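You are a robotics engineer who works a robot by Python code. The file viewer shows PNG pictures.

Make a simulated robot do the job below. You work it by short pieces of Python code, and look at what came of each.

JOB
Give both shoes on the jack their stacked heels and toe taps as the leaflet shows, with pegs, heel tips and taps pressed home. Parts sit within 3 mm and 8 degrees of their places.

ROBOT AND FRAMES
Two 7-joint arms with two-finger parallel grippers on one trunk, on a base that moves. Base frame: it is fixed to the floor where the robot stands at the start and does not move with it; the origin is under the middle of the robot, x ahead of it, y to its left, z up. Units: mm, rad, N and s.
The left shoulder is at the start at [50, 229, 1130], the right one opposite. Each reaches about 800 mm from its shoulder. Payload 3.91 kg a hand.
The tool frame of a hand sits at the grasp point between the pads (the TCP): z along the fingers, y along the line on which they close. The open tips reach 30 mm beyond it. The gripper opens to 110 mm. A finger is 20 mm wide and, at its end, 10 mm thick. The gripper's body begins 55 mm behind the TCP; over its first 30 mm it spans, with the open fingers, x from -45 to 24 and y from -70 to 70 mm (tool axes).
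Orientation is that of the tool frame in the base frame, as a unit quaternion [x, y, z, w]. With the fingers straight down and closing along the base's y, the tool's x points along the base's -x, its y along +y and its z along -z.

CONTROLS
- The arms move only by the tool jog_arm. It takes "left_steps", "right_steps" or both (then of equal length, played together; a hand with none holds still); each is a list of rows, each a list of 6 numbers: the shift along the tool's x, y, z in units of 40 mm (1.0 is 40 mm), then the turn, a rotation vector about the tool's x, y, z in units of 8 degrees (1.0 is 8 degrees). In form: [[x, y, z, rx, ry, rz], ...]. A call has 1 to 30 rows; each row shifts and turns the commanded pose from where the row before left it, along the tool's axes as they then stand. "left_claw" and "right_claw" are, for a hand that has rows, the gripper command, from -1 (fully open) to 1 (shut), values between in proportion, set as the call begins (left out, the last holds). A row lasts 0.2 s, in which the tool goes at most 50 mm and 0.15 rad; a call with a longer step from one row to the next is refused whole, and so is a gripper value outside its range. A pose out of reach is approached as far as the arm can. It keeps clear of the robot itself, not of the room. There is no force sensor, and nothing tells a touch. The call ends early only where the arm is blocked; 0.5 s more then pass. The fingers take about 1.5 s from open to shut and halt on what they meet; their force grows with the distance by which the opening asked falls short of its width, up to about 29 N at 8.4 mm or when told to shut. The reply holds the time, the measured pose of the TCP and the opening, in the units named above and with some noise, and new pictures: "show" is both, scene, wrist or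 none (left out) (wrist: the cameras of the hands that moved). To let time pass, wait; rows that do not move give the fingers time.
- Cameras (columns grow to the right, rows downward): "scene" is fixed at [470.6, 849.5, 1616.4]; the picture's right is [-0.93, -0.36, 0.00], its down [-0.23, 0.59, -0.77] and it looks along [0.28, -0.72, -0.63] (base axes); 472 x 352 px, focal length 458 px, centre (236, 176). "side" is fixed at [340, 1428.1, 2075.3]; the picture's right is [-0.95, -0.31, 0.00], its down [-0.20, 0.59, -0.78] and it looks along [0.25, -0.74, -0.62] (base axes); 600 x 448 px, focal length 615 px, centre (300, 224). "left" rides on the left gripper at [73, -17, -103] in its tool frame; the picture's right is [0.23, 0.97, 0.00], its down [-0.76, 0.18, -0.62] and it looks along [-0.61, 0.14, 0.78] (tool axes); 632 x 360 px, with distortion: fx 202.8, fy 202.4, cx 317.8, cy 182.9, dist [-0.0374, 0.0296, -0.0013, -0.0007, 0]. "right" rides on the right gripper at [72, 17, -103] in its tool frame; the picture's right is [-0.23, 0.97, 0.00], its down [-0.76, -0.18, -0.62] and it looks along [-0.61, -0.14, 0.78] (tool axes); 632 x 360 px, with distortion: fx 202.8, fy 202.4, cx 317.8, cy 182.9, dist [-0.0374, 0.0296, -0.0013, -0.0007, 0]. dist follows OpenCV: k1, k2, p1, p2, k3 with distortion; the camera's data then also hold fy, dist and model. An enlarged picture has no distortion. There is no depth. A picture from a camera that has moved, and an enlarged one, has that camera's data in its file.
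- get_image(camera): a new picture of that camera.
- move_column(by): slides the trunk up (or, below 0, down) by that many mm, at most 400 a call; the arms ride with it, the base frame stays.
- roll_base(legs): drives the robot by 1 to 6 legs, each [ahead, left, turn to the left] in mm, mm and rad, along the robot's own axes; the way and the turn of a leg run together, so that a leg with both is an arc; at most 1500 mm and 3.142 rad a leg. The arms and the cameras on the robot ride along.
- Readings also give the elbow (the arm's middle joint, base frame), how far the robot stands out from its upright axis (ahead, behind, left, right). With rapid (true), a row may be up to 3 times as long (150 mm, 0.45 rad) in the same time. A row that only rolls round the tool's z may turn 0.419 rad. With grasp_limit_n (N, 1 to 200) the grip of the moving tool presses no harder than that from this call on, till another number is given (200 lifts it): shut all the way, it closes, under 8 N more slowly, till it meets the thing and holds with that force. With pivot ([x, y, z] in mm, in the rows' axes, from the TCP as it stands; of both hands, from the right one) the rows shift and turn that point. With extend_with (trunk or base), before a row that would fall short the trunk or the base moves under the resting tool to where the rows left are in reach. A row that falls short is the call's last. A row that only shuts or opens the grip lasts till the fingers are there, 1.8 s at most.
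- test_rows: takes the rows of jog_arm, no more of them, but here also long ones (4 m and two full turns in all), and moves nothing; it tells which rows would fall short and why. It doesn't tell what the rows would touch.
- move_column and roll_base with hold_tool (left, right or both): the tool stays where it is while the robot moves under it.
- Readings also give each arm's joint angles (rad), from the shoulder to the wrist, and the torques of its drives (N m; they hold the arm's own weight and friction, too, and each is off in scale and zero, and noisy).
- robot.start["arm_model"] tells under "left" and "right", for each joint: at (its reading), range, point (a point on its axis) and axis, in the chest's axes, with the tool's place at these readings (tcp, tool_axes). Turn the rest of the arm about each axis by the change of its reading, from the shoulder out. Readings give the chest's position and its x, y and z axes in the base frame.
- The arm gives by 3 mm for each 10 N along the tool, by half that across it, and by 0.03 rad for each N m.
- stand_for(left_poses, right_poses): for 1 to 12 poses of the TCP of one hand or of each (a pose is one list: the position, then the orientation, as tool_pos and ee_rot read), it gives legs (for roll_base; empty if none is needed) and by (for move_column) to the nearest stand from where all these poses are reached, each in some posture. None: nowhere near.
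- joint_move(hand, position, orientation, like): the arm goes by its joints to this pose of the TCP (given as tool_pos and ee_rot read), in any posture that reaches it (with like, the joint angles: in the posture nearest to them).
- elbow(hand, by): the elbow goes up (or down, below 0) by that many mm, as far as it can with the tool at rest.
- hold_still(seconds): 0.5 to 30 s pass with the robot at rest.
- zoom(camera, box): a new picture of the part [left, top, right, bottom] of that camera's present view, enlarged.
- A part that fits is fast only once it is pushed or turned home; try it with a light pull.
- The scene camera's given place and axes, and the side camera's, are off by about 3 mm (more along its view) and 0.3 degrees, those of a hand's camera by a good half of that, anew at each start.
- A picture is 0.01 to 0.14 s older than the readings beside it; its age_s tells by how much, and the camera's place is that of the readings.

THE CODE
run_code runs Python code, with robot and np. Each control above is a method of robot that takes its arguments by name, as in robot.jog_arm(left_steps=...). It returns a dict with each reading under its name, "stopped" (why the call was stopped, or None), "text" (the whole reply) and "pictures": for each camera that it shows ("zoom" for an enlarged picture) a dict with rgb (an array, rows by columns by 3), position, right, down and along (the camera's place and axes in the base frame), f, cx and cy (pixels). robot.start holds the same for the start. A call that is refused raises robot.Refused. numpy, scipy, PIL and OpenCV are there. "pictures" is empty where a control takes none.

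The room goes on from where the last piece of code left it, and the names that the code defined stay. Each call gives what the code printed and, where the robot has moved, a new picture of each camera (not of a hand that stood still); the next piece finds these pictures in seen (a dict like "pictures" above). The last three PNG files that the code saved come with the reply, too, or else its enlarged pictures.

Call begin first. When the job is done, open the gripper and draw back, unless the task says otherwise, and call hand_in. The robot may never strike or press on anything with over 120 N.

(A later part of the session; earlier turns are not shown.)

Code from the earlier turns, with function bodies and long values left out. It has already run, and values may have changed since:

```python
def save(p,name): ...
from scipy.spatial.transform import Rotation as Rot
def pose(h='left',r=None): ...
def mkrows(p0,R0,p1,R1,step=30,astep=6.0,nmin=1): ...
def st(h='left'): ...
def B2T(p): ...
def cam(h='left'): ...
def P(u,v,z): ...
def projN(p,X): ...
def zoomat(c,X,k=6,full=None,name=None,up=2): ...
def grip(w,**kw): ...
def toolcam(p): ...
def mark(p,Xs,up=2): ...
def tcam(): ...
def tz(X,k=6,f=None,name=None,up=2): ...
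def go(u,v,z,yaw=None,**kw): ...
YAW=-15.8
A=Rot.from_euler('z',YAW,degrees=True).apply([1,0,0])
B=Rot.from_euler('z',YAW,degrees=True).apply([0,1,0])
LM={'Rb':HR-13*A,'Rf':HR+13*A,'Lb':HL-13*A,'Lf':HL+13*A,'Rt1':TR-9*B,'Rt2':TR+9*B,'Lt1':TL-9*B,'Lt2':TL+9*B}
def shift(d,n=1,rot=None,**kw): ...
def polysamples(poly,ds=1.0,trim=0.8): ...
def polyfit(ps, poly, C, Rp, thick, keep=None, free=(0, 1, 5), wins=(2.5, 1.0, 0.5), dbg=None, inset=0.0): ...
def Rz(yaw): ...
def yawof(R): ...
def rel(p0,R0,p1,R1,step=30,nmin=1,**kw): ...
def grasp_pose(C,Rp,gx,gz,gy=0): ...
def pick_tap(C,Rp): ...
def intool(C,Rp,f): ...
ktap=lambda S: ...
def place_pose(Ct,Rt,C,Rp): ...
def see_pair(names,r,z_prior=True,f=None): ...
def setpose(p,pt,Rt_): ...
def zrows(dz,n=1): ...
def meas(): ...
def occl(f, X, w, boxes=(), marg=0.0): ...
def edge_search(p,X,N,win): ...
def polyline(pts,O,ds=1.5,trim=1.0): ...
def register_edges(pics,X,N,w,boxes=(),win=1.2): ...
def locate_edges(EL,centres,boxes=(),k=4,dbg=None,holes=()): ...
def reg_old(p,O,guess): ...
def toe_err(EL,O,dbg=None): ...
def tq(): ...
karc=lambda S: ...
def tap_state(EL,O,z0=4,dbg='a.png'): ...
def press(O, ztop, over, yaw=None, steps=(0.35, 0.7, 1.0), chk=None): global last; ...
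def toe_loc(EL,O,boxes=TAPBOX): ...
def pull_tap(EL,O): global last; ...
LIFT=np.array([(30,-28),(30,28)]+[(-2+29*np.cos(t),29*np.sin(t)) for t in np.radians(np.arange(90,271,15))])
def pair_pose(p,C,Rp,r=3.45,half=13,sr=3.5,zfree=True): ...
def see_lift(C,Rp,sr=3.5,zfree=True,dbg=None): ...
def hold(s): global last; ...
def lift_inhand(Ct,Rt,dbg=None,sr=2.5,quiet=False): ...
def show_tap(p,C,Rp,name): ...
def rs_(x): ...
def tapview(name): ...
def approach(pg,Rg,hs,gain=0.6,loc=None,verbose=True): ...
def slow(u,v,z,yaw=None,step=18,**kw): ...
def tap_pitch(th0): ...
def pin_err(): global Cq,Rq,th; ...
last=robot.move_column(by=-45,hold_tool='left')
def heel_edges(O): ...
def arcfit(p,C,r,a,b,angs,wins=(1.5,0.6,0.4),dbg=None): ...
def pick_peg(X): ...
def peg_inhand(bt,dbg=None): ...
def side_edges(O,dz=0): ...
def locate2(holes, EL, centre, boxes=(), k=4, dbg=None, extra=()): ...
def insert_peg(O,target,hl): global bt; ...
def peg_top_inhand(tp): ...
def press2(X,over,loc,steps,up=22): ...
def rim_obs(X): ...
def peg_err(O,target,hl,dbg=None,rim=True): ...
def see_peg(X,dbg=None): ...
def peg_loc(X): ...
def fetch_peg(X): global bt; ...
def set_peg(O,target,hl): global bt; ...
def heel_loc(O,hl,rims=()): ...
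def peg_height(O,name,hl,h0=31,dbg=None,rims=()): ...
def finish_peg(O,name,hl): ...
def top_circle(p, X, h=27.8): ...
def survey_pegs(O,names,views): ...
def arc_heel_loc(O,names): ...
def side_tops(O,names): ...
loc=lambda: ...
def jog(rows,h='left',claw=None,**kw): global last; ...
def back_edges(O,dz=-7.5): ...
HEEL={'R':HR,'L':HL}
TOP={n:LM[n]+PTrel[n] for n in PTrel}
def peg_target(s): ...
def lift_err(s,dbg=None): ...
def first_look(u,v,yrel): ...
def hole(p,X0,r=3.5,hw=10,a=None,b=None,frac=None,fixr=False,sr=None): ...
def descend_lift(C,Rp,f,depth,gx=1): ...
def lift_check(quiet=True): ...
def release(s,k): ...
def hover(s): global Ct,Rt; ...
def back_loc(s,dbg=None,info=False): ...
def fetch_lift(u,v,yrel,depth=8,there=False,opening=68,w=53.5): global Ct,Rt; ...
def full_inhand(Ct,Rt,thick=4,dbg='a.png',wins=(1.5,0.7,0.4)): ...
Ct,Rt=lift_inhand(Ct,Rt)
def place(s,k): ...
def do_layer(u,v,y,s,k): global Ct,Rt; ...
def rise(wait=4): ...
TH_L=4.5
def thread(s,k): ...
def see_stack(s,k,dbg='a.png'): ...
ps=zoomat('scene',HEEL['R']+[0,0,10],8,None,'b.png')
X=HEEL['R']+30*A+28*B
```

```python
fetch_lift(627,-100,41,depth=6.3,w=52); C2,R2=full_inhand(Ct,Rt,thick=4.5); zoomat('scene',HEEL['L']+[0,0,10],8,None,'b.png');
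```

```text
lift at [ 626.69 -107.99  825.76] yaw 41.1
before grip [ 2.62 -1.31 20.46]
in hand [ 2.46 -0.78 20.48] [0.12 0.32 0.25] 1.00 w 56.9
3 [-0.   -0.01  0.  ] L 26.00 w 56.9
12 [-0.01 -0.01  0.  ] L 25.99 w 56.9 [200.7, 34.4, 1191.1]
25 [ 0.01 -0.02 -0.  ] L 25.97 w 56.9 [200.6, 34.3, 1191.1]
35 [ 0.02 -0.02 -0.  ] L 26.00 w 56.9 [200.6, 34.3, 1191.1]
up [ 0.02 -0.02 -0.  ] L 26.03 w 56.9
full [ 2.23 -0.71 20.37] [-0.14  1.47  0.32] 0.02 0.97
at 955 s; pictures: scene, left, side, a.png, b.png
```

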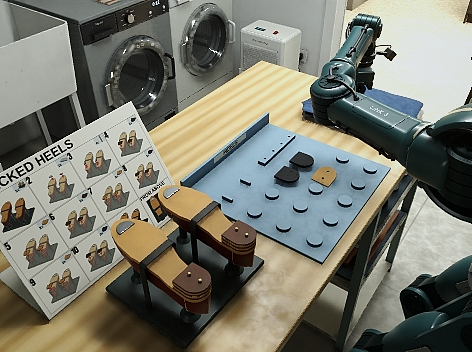

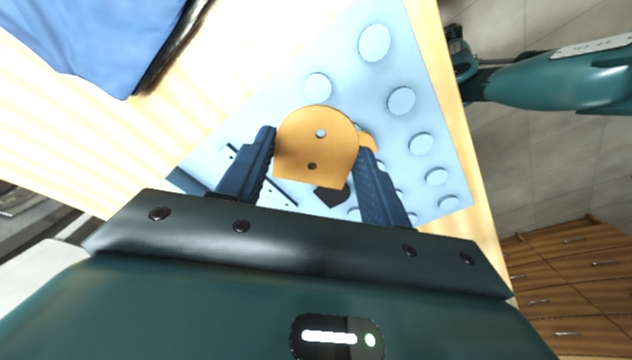

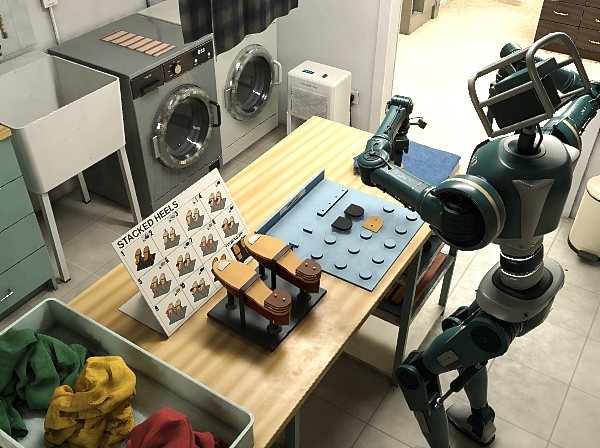

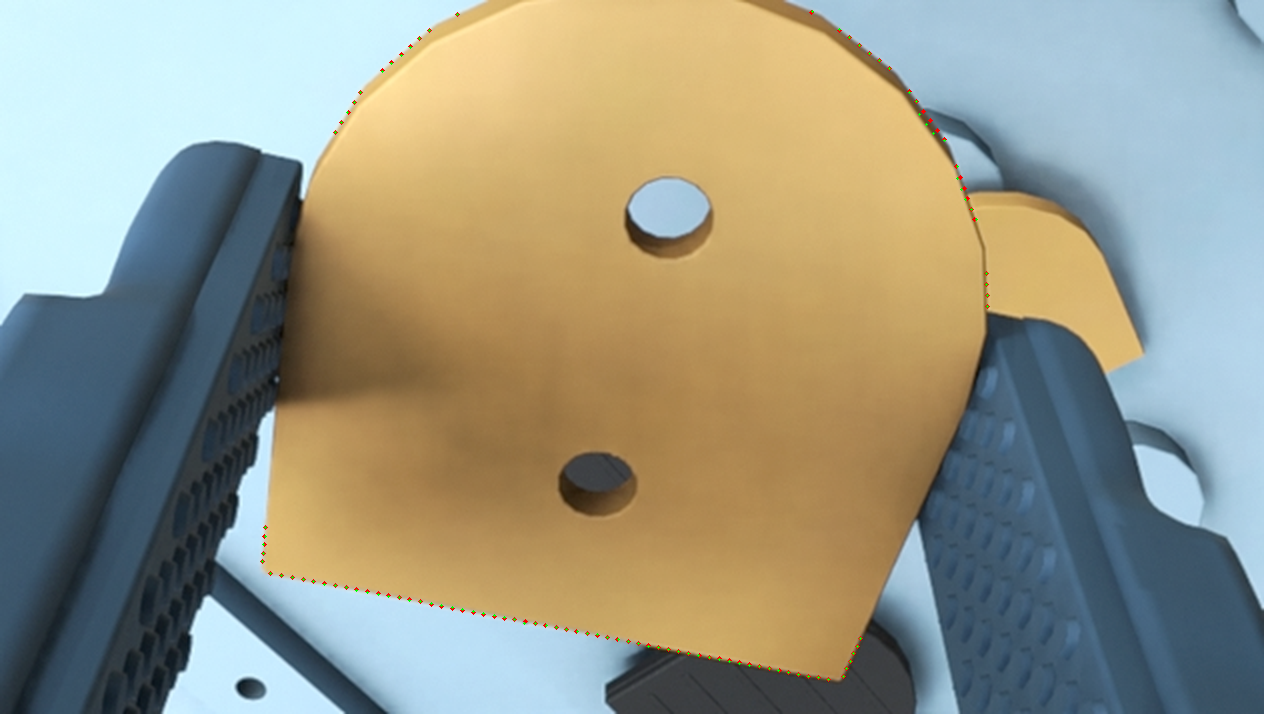

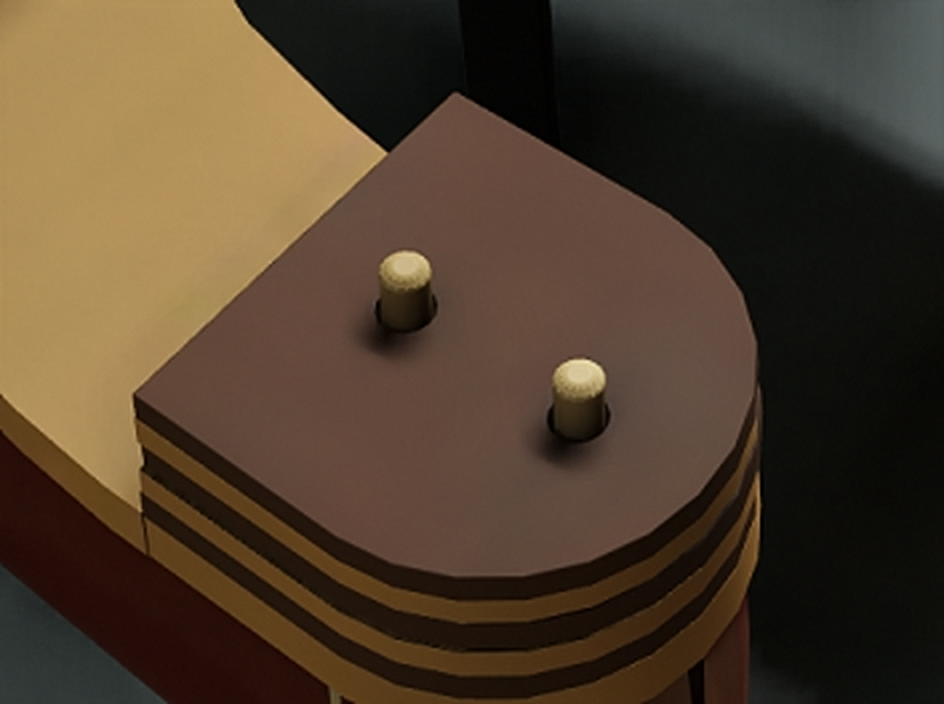

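```python
def release(s,k):
    grip(66); shift([0,0,16],n=3); p,R=pose(); u,v,_=B2T(HEEL[s]); go(u+8,v,995,claw=1-2*90/110); return see_stack(s,k)
place('R',5)
```

```text
Traceback (most recent call last):
  File "code124", line 3, in <module>
    place('R',5)
    ~~~~~^^^^^^^
  File "code114", line 12, in place
    d=hover(s)
  File "code96", line 23, in hover
    r=lift_check(); print('over shoe',r[0]-Ct,'L %.2f'%r[2],'%.2f'%r[3],'w',last['left_grip_width']); assert np.linalg.norm(r[0]-Ct)<1.0 and abs(r[2]-26)<0.35
  File "code93", line 4, in lift_check
    if r is None: save(p,'a.png'); raise RuntimeError('lift not in hand, w=%s'%last['left_grip_width'])
                                   ^^^^^^^^^^^^^^^^^^^^^^^^^^^^^^^^^^^^^^^^^^^^^^^^^^^^^^^^^^^^^^^^^^^^
RuntimeError: lift not in hand, w=56.9
at 960 s; pictures: scene, left, side, a.png
```

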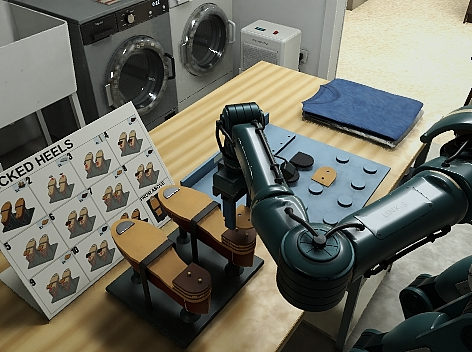

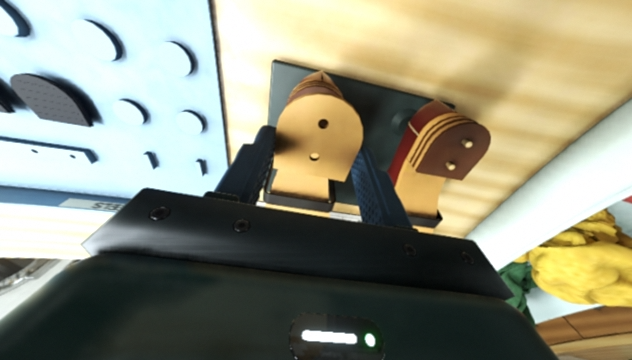

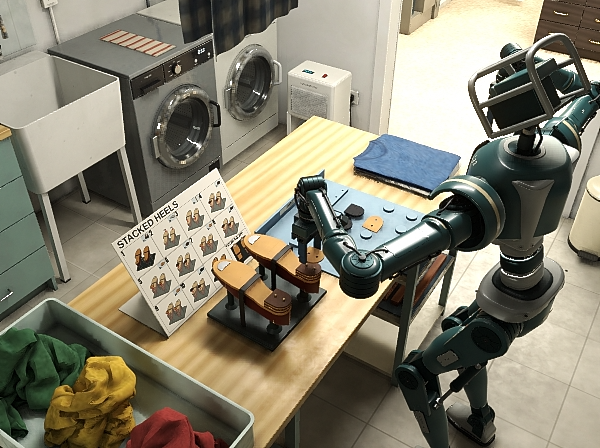

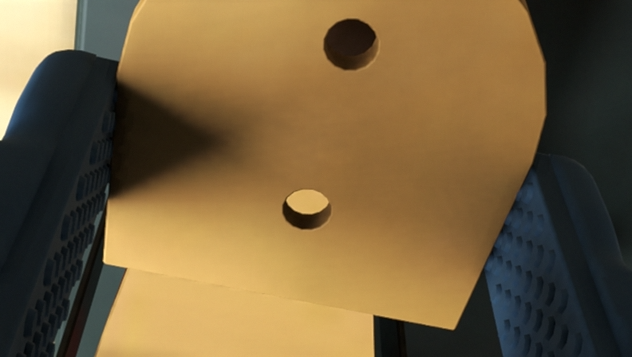

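```python
f=toolcam(cam()); p=toolcam(zoomat('left',Ct+[5,0,0],4.5,f)); r=pair_pose(p,Ct+[6,0,0],Rt,sr=4,zfree=False); print(r[0],r[2:])
for wins in [(2.5,1.5,0.7,0.4)]:
    C2,R2=full_inhand(r[0],r[1],thick=4.5,wins=wins); C2,R2=full_inhand(C2,R2,thick=4.5)
p=toolcam(zoomat('left',C2,5,toolcam(cam()))); q=pair_pose(p,C2,R2,sr=2.5,zfree=False); print(q[0]-C2,q[2])
zoomat('scene',pose()[0]-[0,0,30],8,None,'b.png');
```

```text
[ 9.97 -0.93 20.47] (np.float64(25.295660151956145), np.float64(0.9666666666666667))
full [ 9.52 -0.76 21.12] [-0.08  3.26  0.08] 0.04 1.00
full [ 9.53 -0.77 21.05] [-0.1   3.29  0.09] 0.03 1.00
[ 0.08 -0.09 -0.  ] 26.127264245940676
at 960 s; pictures: a.png, b.png
```

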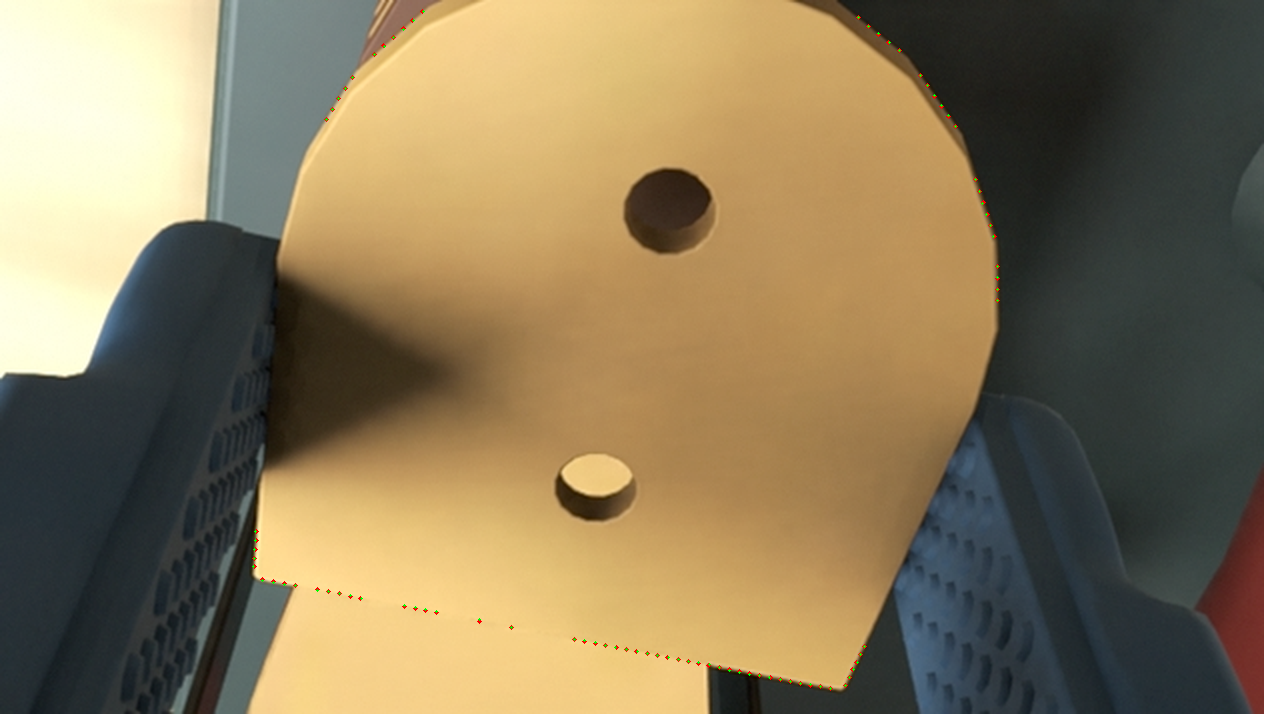

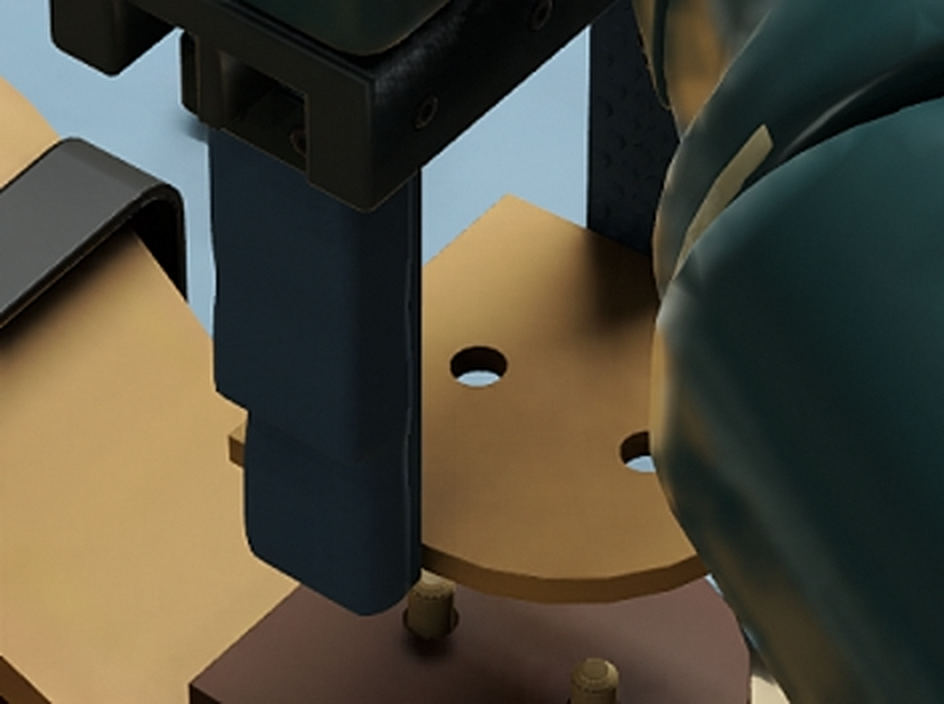

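```python
Ct=C2+[0.1,-0.04,0.1]; Rt=Rot.from_rotvec(np.radians([0,-0.9,0]))*R2
place('R',5)
```

```text
over shoe [-0.06 -0.04  0.  ] L 25.91 0.92 w 56.9
  underside rel [-1.09  0.08 43.92] rot [-0.13  0.   -0.  ] (31, array([-0.39,  0.53, -0.02])) [7.08 7.28]
  underside rel [ 0.57  0.32 35.14] rot [-0.06  0.03  0.06] (31, array([-0.09,  0.07,  0.  ])) [6.27 6.92]
  underside rel [ 0.39  0.05 30.84] rot [-0.02  0.09  0.03] (35, array([-0.04,  0.26,  0.01])) [6.38 6.92]
  underside rel [ 0.4   0.05 30.85] rot [-0.02  0.09  0.03] (34, array([-0.03,  0.26,  0.01])) [6.38 6.92]
  underside rel [ 0.27 -0.04 29.18] rot [-0.1  -0.01  0.05] (34, array([-0.08,  0.49, -0.  ])) [6.26 6.88]
  underside rel [ 0.47 -0.05 25.42] rot [-0.08  0.03  0.01] (32, array([ 0.46, -0.35,  0.04])) [6.42 6.95]
layer 5 top rel [-0.52  0.26 26.88] yaw -2.00 0.80 (32, array([-0.92, -0.94, -0.04]))
    Rb [-0.44  0.48] 1.00    Rf [-0.35 -0.02] 0.82
at 967 s; pictures: scene, left, side, a.png
```

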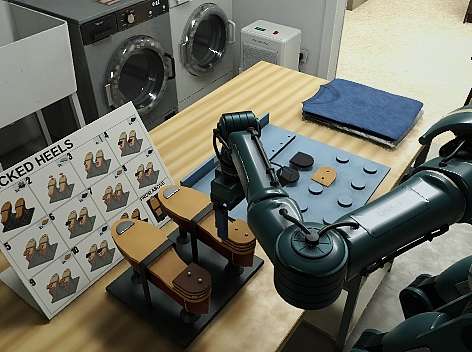

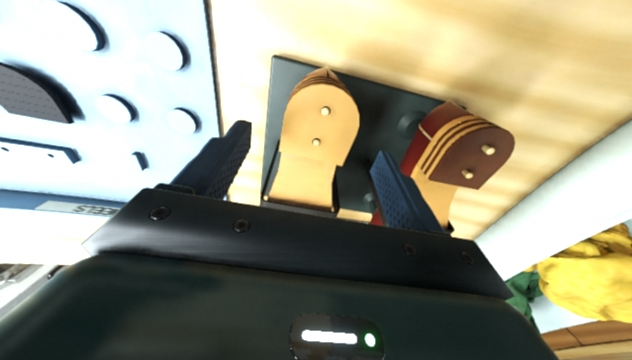

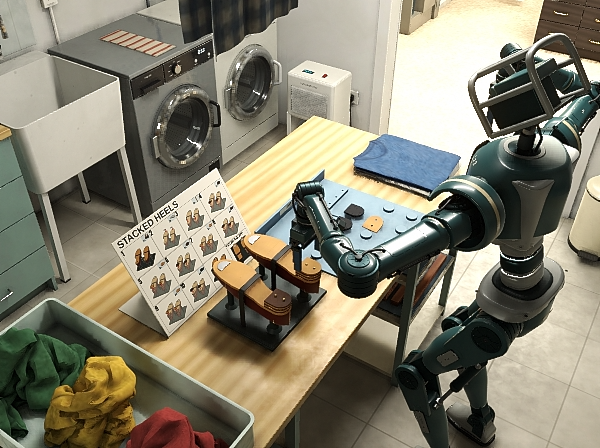

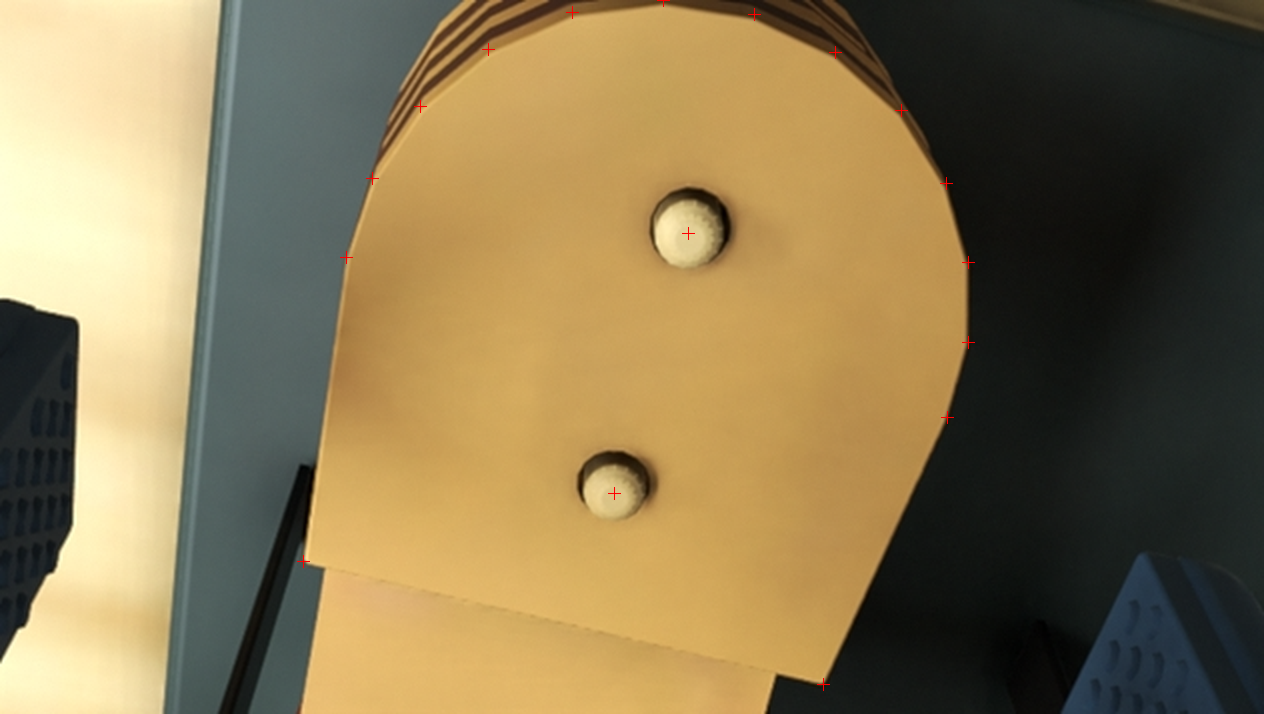

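```python
p=B2T(pose()[0]); go(p[0],p[1],1015); go(630,10,1010,-15,claw=-1); zoomat('scene',HEEL['R']+[0,0,12],8,None,'b.png'); go(630,10,890,-15)
f=tcam(); pic=tz(P(626,10,823),4,f)
C=P(626.5,9,825); Rp=Rz(88-15)*Rot.from_euler('y',20,degrees=True)
r=pair_pose(pic,C,Rp,sr=7); print(B2T(r[0]),r[2:])
C6,R6,e,inl=polyfit(pic,LIFT,r[0],r[1],4.5,free=(0,1,2,3,4,5),wins=(3,2,1.2,0.7,0.4),dbg='a.png'); print(B2T(C6),(Rz(15)*R6).as_euler('ZYX',degrees=True),inl)
print([np.round(B2T(C6+R6.apply([30,y,-4.5])),1) for y in(-28,28)])
st()
for rev in (0,180):
    pg,Rg=grasp_pose(C6,R6*Rz(rev),2 if rev==0 else -2,-7); print(rev,B2T(pg))
    print(robot.test_rows(left_steps=mkrows(*pose(),pg+[0,0,40],Rg))['text'][:900])
```

```text
[626.1    1.96 828.43] (np.float64(26.13873157567439), np.float64(1.0))
[629.61   1.71 822.03] [87.06 14.38  2.38] 0.8677248677248677
[array([658.8,  27.9, 809.1]), array([602.9,  31.4, 811.3])]
left [ 608.6 -150.2  890.3] [0.131, 0.991, -0.001, 0.0] w 110.0 q [1.239, 0.244, -1.491, 1.517, 1.253, -1.546, 1.433] elb [625.8, 150.0, 1091.4] chest [200.4, 34.4, 1190.7]
0 [630.25   9.2  841.27]
every row is in reach
180 [631.4    8.16 841.47]
every row is in reach
at 972 s; pictures: scene, left, side, b.png, a.png
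```

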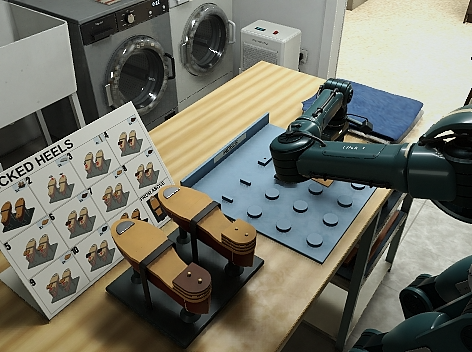

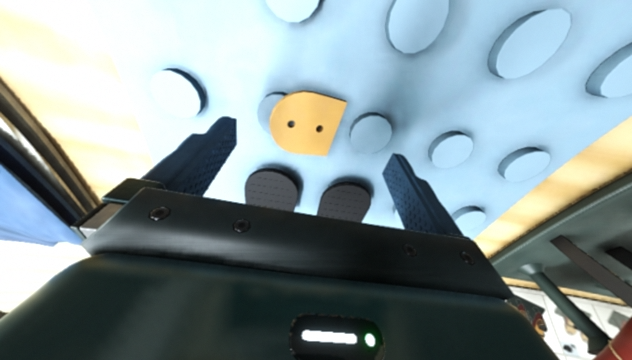

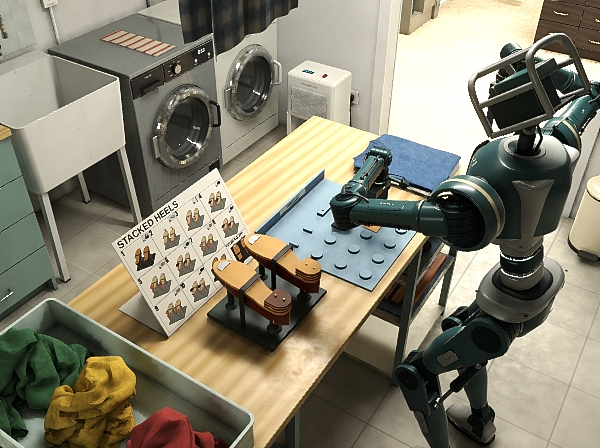

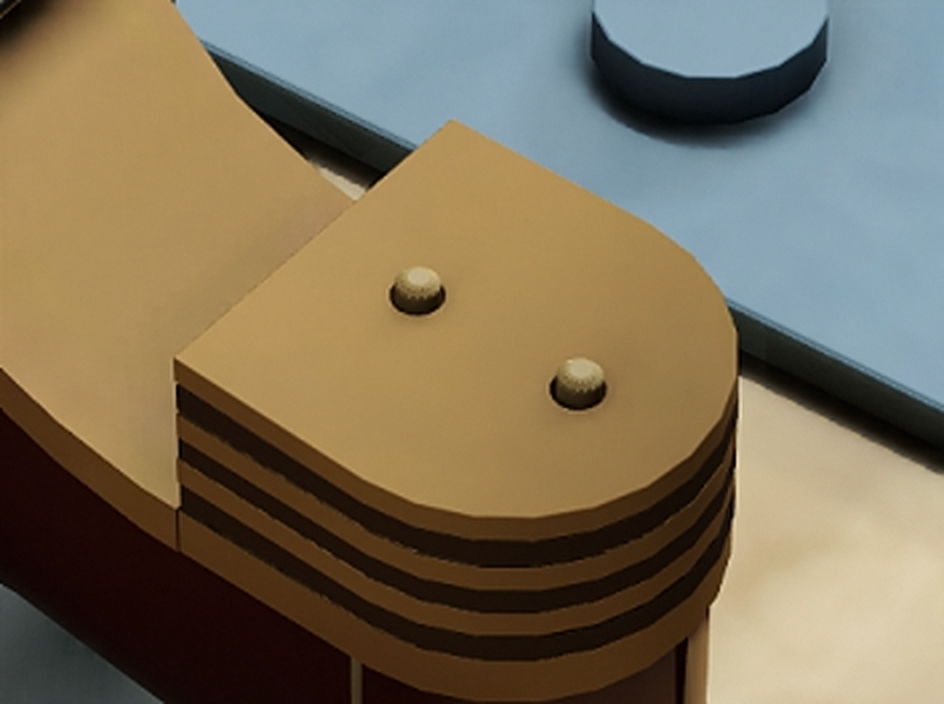

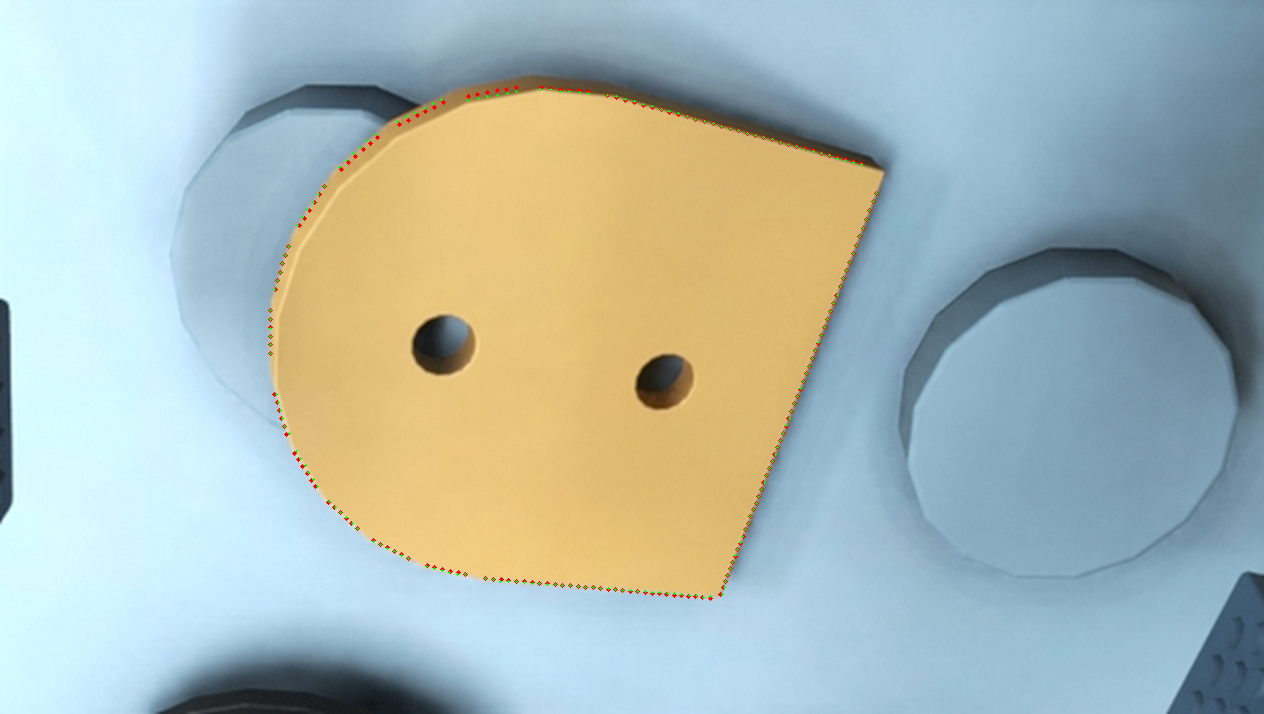

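```python
C6=P(627.8,1.8,825.3); R6=Rz(87.5-15)*Rot.from_euler('y',20,degrees=True)
r=pair_pose(pic,C6,R6,sr=3,zfree=False); C6,R6,e,inl=polyfit(pic,LIFT,r[0],r[1],4.5,free=(0,1,2,4,5),wins=(0.8,0.6,0.4),dbg='b.png'); print(B2T(C6),(Rz(15)*R6).as_euler('ZYX',degrees=True),inl)
print([np.round(B2T(C6+R6.apply([30,y,-4.5])),1) for y in(-28,28)])
pg,Rg=grasp_pose(C6,R6,2,30); p,R=pose(); rel(p,R,p+[0,0,20],R,claw=1-2*70/110); rel(*pose(),pg+[0,0,20],Rg); rel(*pose(),pg,Rg,step=10); st()
f=tcam(); pic2=tz(C6,4,f); r=pair_pose(pic2,C6,R6,sr=5,zfree=False); print(B2T(r[0]),r[2:])
C6b,R6b,e,inl=polyfit(pic2,LIFT,r[0],r[1],4.5,free=(0,1,2,3,4,5),wins=(1.0,0.6,0.4),dbg='a.png'); print(B2T(C6b),(Rz(15)*R6b).as_euler('ZYX',degrees=True),inl)
print([np.round(B2T(C6b+R6b.apply([30,y,-4.5])),1) for y in(-28,28)])
```

```text
[628.21   2.18 823.2 ] [85.8  16.93 -0.62] 0.9417989417989417
[array([658.2,  27.5, 810.4]), array([602.3,  31.5, 809.9])]
left [ 611.2 -142.5  878.6] [-0.573, 0.807, -0.087, -0.117] w 69.7 q [1.023, 0.407, -1.281, 1.653, 1.164, -1.375, 2.813] elb [612.5, 209.5, 1047.0] chest [200.5, 34.4, 1190.8]
[627.3    2.74 823.04] (np.float64(26.368484609032226), np.float64(1.0))
[627.43   2.6  824.74] [86.05 17.32 -0.02] 1.0
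[array([657.2,  27.9, 811.5]), array([601.4,  31.8, 811.5])]
at 977 s; pictures: scene, left, side, b.png, a.png
```

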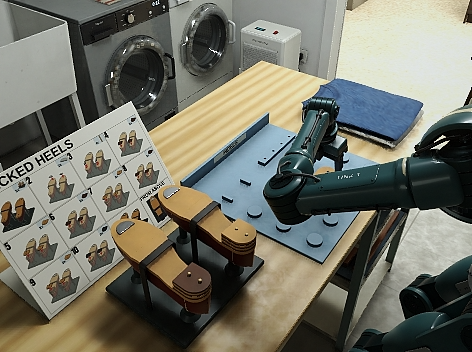

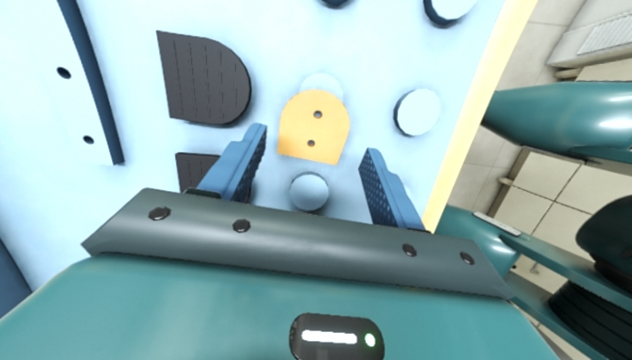

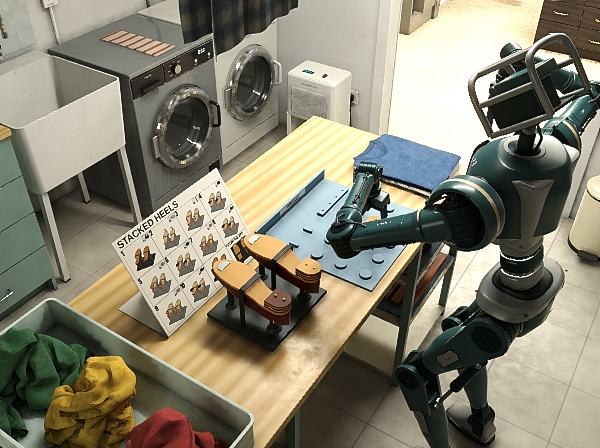

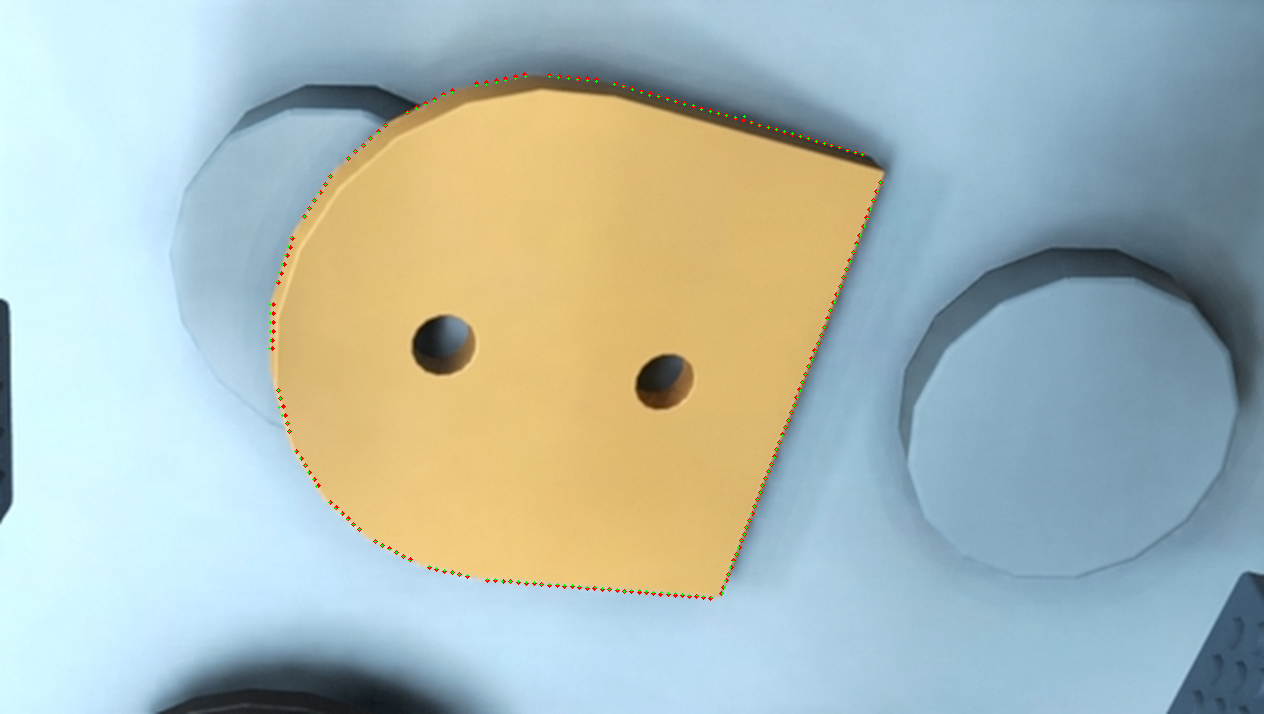

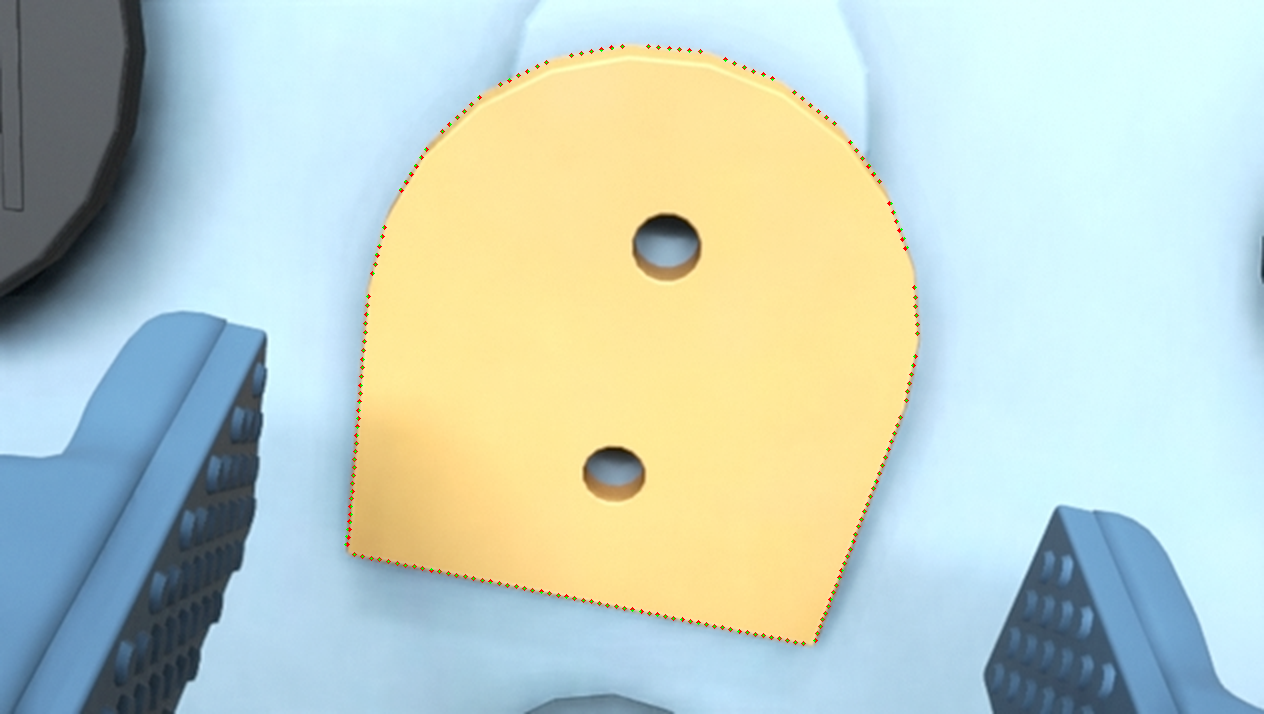

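```python
C=C6b.copy(); Rp=Rz(86.05-15)*Rot.from_euler('y',16.5,degrees=True); grip(64.5)
C,Rp,f,inl=see_lift(C,Rp)
def step(h,gx=2.5):
    global C,Rp,f
    pg,Rg=grasp_pose(C,Rp,gx,h); d=Rp.inv().apply(pg-f['tool'][0]); g=1.0 if np.hypot(d[0],d[1])>2.5 else 0.6
    rel(*f['tool'],f['tool'][0]+Rp.apply(d*[g,g,1 if abs(d[2])>2 else 0.7]),Rg,step=6); C,Rp,f,inl=see_lift(C,Rp)
    e=Rp.inv().apply(grasp_pose(C,Rp,gx,h)[0]-f['tool'][0]); print(h,e,B2T(C),tq()[[0,2]]); return e
step(12); e=step(4)
for i in range(4):
    if abs(e[1])<0.7: break
    e=step(4)
for i in range(3):
    e=step(-6.8)
    if abs(e[2])<0.8 and abs(e[1])<1.0 and abs(e[0])<1.5: break
Ct,Rt=intool(C,Rp,f); print(Ct); tz(C,3,None,'a.png');
```

```text
12 [-0.19 -0.43 -0.56] [628.7    1.82 823.84] [12.06  6.71]
4 [0.51 0.95 0.24] [626.53   1.59 824.47] [11.84  6.46]
4 [0.61 0.12 0.45] [628.29   2.23 824.18] [11.74  6.68]
-6.8 [-0.46 -0.41  0.22] [628.45   0.96 824.43] [12.04  6.58]
[ 3.42 -0.99 20.48]
at 981 s; pictures: scene, left, side, a.png
```

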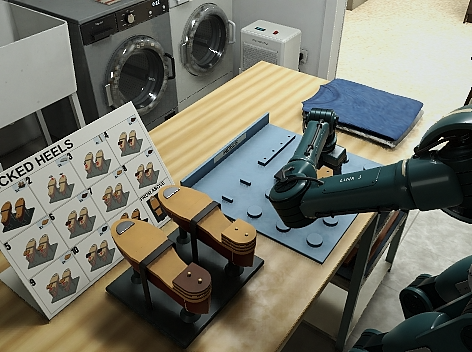

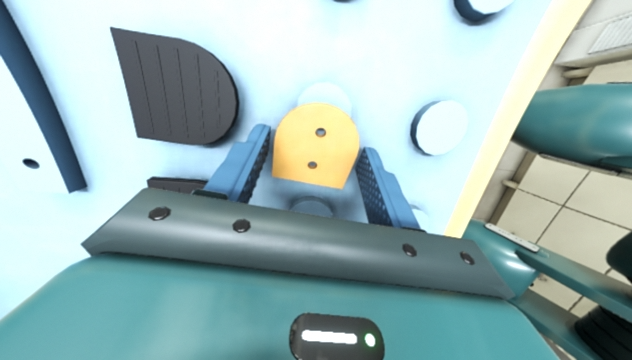

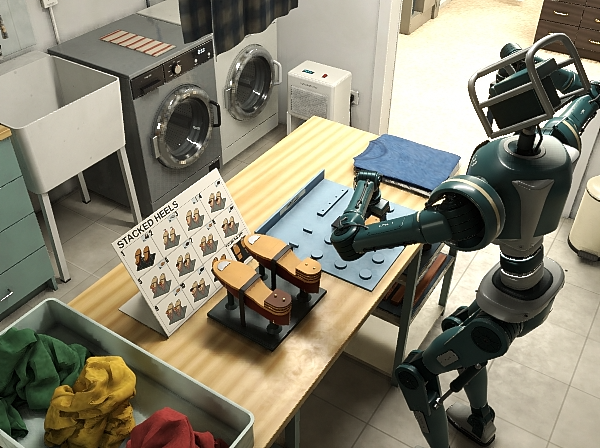

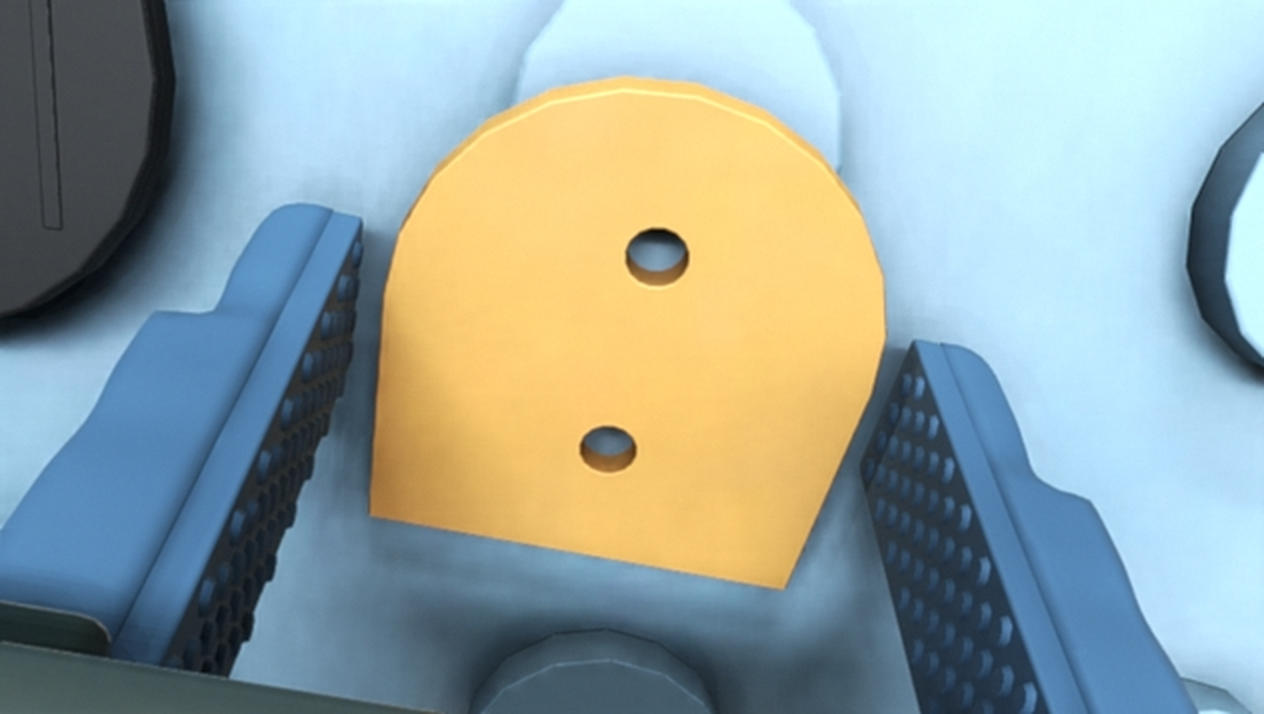

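```python
grip(53,grasp_limit_n=200); hold(0.5); Ct[1]=-0.7; Ct,Rt=lift_inhand(Ct,Rt)
shift([0,0,36],n=4); r=lift_check(); print(r[0]-Ct,r[2],last['left_grip_width'])
slow(620,110,890,-15,step=14); r=lift_check(); print(r[0]-Ct,r[2],last['left_grip_width']); C2,R2=full_inhand(r[0],r[1],thick=4.5)
```

```text
in hand [ 3.27 -0.72 19.65] [-0.12 -0.09  0.35] 1.00 w 56.9
[ 0.01 -0.    0.  ] 26.013095350992348 56.9
[-0.1  -0.07 -0.  ] 26.050614381120603 56.9
full [ 3.18 -1.24 17.07] [-0.87  4.91 -0.27] 0.06 0.84
at 987 s; pictures: scene, left, side, a.png
```

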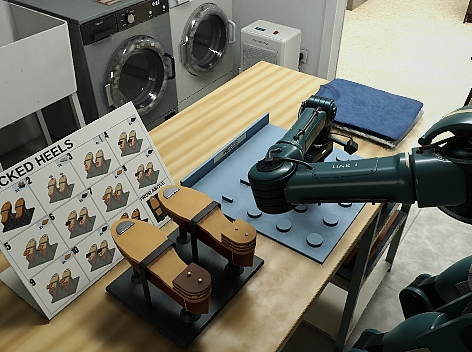

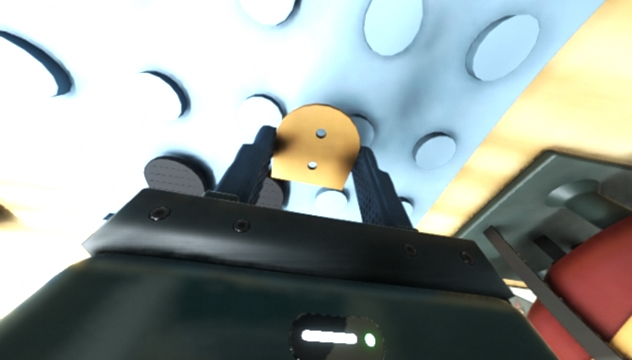

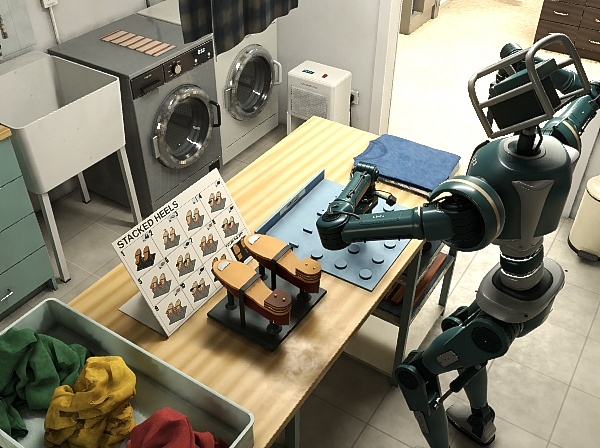

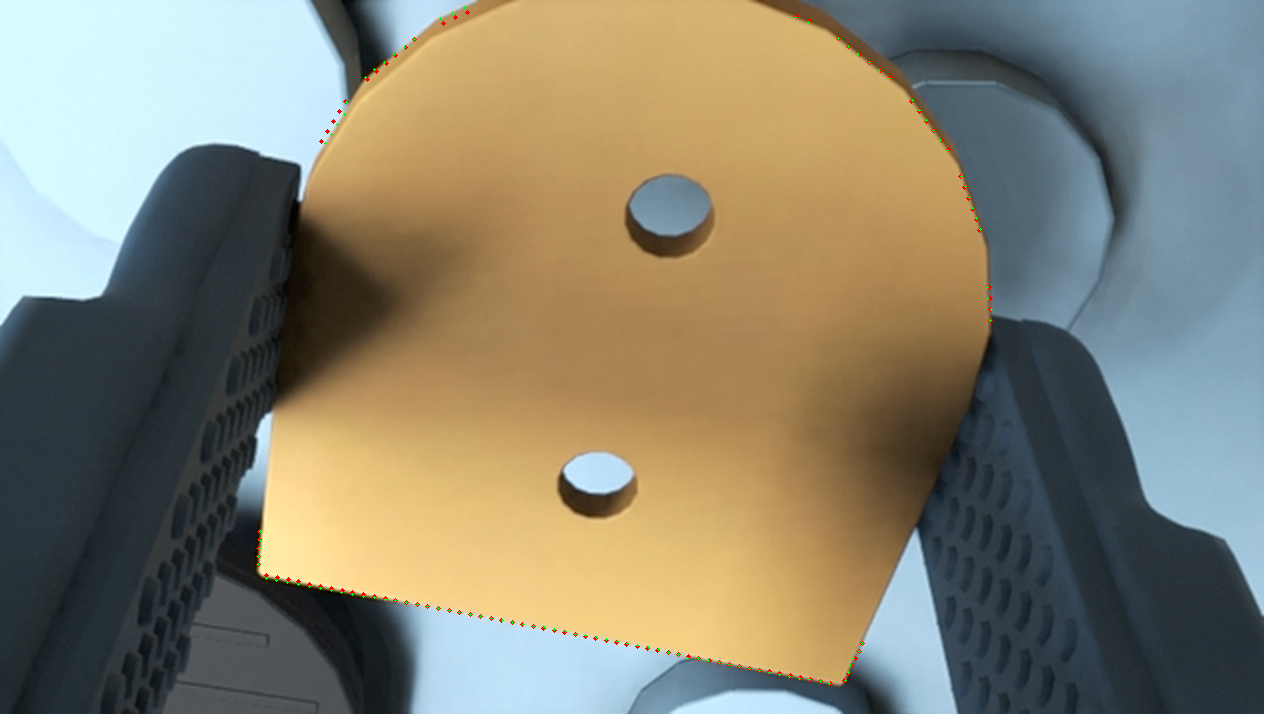

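```python
C2,R2=full_inhand(Ct,Rt,thick=4.5,wins=(0.5,0.4,0.3))
if np.linalg.norm(C2-Ct)<0.9:
    slow(620,200,1012,-15,step=22); r=lift_check(); print(r[0]-Ct,r[2]); place('L',5)
```

```text
full [ 3.05 -0.76 19.68] [0.09 0.34 0.37] 0.09 0.97
[-0.15 -0.06 -0.  ] 25.9599172648263
over shoe [-0.14 -0.11 -0.  ] L 25.99 0.95 w 56.9
  underside rel [ 0.46 -0.58 44.72] rot [ 0.06 -0.2   0.12] (30, array([0.33, 0.14, 0.01])) [4.88 7.19]
  underside rel [ 0.49 -0.38 34.94] rot [ 0.07 -0.18  0.15] (32, array([ 0.21, -0.09,  0.01])) [4.84 7.03]
  underside rel [ 0.63 -0.37 32.29] rot [-0.14  0.33  0.11] (30, array([0.21, 0.21, 0.01])) [4.98 7.29]
  underside rel [ 0.13  0.25 32.53] rot [-0.18  0.29  0.23] (32, array([ 0.34, -0.55,  0.  ])) [4.72 7.12]
  underside rel [ 0.12  0.26 32.53] rot [-0.18  0.29  0.23] (32, array([ 0.34, -0.54,  0.  ])) [4.72 7.12]
  underside rel [-0.03  0.24 28.24] rot [-0.17  0.18  0.18] (31, array([ 0.2 , -0.35, -0.01])) [4.88 7.12]
layer 5 top rel [-1.16 -0.48 26.7 ] yaw 1.01 0.86 (32, array([ 0.01,  0.44, -0.02]))
    Lb [-0.87 -0.87] 1.00    Lf [-0.78 -0.36] 0.82
at 998 s; pictures: scene, left, side, a.png
```

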